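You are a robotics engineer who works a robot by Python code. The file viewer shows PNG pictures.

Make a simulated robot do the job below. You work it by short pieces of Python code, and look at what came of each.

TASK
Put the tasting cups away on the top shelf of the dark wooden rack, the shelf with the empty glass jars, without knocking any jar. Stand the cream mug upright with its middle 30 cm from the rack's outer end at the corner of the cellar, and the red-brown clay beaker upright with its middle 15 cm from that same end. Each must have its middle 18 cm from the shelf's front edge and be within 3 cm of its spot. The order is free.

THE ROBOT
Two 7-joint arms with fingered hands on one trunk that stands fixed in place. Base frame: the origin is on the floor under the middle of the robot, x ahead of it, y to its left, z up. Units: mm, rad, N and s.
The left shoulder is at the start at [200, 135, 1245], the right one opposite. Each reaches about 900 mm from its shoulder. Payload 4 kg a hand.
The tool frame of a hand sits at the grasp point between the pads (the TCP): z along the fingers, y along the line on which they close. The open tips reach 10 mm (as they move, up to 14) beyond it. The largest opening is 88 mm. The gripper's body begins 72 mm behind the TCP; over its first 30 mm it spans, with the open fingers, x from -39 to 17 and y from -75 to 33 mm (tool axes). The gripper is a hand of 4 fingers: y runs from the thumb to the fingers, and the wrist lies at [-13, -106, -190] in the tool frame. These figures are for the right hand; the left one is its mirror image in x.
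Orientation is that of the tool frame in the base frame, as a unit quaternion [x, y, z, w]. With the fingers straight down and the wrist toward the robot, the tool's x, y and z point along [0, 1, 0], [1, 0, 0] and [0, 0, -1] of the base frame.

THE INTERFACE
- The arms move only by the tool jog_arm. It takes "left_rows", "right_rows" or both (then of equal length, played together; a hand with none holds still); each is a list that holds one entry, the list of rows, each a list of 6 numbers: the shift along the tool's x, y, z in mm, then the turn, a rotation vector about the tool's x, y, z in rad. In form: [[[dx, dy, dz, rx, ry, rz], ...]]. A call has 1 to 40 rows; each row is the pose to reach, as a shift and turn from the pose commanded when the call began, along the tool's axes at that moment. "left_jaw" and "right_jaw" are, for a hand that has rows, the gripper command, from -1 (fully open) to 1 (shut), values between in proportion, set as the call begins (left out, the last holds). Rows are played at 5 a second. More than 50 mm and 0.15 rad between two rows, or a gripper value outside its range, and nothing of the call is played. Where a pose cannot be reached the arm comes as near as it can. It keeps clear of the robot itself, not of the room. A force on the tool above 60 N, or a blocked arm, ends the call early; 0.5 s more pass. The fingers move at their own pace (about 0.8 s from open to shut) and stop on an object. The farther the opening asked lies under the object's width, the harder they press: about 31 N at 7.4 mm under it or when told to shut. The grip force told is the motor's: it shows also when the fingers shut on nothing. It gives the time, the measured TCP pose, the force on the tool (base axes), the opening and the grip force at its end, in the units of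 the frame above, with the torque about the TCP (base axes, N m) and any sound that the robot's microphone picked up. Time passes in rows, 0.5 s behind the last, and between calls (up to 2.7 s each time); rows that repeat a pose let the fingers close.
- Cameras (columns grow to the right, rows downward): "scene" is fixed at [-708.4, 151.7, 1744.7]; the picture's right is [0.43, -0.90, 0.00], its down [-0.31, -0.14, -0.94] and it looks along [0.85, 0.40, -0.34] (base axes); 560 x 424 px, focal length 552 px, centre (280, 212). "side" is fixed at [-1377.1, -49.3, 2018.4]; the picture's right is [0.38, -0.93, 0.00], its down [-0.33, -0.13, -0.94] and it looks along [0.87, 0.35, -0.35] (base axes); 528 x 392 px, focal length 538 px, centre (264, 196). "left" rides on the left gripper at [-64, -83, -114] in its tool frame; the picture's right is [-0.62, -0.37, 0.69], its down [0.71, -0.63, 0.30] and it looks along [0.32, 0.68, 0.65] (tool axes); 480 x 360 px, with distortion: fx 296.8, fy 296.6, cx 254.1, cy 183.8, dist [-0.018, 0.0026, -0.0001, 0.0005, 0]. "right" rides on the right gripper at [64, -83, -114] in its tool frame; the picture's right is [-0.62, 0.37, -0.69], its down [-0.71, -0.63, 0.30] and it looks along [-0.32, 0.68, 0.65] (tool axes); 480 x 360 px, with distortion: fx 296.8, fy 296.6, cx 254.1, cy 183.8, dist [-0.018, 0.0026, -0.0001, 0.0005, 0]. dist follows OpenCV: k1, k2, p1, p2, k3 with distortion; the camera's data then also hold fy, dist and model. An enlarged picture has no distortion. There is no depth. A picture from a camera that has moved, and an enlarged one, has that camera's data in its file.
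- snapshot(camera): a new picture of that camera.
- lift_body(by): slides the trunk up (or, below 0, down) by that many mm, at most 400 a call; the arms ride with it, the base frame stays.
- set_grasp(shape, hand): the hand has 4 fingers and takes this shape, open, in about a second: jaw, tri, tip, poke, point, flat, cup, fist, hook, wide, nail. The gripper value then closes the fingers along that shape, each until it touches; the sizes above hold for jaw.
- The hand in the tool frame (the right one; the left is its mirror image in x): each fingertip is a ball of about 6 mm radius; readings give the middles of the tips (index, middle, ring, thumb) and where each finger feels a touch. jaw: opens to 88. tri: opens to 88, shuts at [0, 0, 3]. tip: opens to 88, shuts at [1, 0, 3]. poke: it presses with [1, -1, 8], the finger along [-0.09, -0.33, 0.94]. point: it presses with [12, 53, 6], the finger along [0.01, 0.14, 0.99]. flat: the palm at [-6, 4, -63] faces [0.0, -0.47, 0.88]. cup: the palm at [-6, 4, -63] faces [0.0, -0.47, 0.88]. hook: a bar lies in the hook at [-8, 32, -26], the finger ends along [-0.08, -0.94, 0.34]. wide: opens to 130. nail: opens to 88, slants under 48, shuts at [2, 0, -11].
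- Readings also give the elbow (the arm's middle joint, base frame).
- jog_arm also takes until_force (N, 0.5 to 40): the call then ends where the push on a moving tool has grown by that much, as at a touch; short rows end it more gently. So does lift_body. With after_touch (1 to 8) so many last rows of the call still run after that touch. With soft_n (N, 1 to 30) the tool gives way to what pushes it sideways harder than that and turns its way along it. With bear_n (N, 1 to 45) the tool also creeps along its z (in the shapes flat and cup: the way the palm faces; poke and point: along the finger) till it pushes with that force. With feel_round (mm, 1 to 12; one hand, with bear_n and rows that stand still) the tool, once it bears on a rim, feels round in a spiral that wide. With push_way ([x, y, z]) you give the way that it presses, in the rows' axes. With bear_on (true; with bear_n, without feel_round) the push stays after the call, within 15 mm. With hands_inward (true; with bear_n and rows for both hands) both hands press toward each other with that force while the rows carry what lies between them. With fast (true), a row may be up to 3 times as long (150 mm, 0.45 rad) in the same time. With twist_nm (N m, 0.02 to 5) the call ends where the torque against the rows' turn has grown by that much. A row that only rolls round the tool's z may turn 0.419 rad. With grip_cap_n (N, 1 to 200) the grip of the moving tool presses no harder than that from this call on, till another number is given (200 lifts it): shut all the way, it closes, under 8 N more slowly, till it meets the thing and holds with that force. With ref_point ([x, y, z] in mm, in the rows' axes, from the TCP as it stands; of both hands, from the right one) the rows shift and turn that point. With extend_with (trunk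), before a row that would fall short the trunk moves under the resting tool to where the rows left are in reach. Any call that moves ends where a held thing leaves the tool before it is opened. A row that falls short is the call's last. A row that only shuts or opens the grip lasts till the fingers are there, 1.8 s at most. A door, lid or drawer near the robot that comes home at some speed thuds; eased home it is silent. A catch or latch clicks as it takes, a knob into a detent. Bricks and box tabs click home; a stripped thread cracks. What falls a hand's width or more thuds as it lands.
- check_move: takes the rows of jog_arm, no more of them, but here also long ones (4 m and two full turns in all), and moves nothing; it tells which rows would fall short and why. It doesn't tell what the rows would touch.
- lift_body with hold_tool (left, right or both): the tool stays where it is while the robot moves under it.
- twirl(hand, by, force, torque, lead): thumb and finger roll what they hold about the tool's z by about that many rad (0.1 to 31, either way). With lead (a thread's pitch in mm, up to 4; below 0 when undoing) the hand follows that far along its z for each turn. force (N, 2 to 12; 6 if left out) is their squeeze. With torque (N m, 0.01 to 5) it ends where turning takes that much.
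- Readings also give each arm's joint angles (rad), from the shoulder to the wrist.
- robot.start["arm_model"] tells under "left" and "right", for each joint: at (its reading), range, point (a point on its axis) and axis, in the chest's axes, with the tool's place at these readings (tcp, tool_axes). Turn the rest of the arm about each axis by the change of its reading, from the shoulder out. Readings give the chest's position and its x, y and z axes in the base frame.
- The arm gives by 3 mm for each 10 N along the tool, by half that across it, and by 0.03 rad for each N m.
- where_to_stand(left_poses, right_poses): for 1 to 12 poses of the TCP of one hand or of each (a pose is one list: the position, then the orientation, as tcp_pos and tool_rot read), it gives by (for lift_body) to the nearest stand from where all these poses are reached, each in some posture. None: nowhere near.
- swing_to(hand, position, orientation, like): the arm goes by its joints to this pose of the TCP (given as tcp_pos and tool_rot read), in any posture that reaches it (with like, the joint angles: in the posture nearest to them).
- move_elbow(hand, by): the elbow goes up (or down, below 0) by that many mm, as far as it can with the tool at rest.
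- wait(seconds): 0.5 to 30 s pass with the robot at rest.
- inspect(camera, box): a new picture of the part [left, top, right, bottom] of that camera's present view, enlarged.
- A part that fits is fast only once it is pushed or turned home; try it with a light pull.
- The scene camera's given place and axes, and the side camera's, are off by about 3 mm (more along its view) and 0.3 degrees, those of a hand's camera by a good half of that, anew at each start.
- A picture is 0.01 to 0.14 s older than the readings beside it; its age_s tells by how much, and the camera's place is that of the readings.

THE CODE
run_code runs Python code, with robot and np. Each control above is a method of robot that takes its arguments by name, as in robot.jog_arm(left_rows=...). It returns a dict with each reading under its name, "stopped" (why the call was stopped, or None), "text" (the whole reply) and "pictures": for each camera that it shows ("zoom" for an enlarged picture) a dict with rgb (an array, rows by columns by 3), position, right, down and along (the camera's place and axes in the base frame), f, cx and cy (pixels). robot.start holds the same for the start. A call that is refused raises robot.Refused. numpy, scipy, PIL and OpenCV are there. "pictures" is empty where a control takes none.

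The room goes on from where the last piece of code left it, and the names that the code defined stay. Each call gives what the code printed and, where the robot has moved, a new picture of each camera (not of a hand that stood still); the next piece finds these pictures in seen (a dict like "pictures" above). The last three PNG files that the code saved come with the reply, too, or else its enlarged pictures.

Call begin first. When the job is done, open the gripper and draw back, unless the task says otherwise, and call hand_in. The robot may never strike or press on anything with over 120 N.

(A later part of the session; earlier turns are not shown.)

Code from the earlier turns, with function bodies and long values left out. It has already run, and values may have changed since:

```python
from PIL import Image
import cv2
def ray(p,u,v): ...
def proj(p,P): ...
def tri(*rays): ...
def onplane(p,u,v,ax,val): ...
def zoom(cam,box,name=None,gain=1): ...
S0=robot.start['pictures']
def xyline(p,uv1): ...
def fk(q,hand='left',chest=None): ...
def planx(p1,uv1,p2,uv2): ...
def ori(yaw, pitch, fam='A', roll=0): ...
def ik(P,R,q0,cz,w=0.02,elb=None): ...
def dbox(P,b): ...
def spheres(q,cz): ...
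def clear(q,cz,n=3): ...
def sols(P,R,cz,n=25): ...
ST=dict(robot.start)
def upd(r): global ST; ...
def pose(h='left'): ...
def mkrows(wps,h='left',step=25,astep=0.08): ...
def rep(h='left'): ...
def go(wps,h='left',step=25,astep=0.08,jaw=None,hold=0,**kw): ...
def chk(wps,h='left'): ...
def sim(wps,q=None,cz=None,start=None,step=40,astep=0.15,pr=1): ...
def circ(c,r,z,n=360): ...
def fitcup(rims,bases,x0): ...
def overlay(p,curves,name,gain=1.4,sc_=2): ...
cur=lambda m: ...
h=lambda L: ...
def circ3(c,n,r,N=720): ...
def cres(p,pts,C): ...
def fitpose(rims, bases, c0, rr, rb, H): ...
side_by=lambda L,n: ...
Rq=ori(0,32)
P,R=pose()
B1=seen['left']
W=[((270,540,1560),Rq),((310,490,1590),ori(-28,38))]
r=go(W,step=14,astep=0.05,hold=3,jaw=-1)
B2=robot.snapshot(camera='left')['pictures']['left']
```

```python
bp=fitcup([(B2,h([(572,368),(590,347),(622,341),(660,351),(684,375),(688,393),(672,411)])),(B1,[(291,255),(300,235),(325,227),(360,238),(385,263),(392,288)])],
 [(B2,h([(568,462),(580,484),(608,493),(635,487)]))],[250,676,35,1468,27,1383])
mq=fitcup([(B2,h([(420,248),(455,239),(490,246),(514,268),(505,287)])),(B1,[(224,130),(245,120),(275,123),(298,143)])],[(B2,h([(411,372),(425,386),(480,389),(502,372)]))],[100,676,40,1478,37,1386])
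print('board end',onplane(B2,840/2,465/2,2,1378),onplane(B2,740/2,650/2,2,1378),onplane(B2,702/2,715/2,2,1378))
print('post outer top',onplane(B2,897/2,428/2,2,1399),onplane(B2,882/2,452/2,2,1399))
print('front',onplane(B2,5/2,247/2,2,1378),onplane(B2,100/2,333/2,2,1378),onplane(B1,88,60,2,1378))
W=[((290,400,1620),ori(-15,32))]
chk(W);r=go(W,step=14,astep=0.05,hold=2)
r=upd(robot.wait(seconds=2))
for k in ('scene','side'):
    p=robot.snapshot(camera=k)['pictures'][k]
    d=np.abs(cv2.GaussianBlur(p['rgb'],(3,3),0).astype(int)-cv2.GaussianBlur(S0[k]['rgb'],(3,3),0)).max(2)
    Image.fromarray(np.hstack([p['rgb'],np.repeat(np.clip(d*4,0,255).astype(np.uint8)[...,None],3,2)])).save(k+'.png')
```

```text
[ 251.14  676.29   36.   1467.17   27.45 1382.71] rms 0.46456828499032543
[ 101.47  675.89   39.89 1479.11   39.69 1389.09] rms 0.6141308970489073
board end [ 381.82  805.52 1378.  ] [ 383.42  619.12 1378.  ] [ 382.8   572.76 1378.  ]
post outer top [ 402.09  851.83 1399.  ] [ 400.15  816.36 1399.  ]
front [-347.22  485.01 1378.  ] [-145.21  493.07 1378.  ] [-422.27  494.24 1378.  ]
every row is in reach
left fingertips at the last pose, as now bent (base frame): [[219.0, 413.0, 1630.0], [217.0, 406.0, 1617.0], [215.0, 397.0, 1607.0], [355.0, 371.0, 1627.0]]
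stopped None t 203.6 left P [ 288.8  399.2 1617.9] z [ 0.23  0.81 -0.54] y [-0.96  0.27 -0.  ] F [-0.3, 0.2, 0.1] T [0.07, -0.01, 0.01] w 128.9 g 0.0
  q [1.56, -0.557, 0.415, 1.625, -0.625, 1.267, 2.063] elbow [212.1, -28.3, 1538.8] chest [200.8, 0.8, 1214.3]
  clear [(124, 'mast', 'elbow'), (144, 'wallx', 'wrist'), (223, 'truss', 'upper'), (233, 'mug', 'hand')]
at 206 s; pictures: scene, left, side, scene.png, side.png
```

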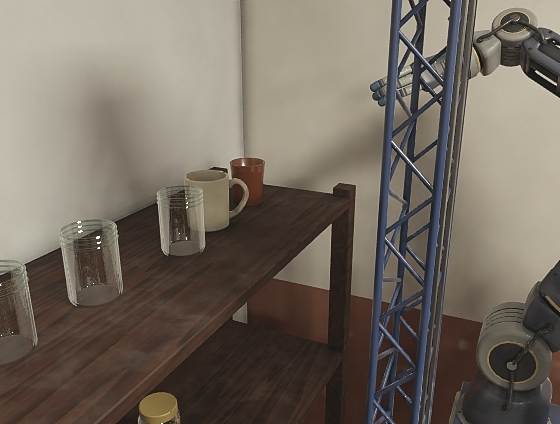

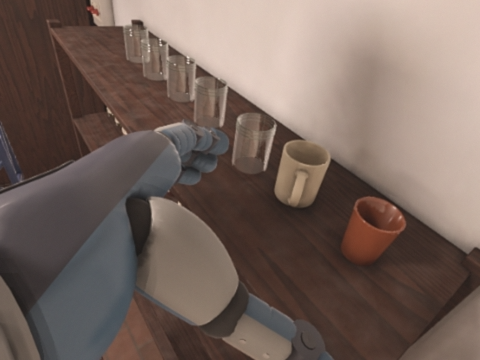

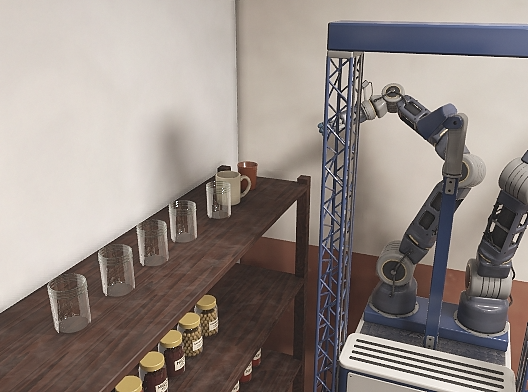

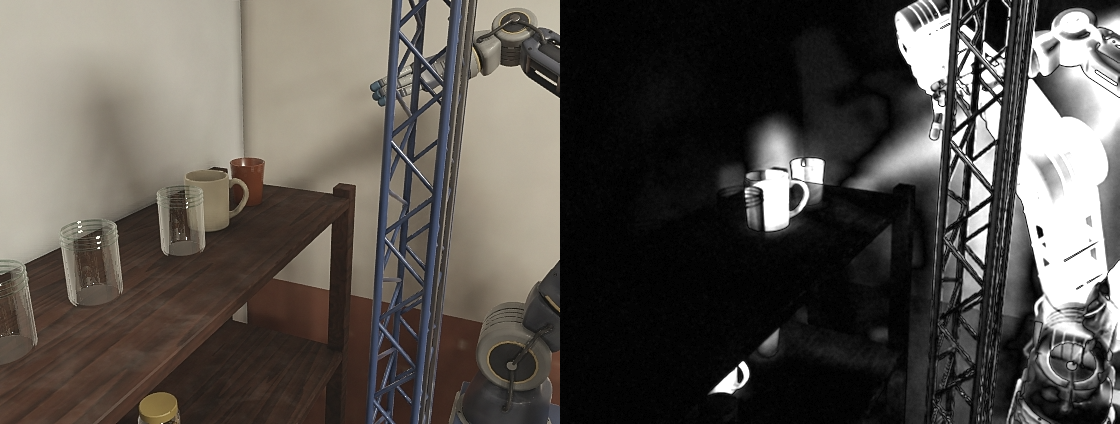

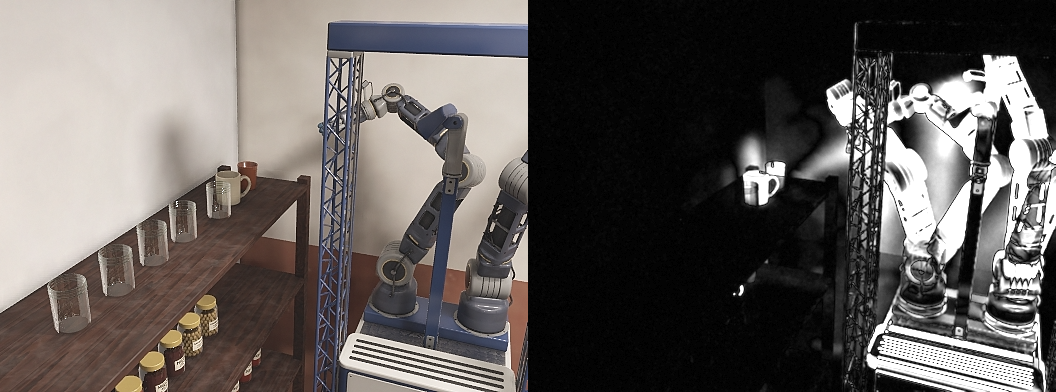

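Request:
hand_in()

```text
Handed in.
```

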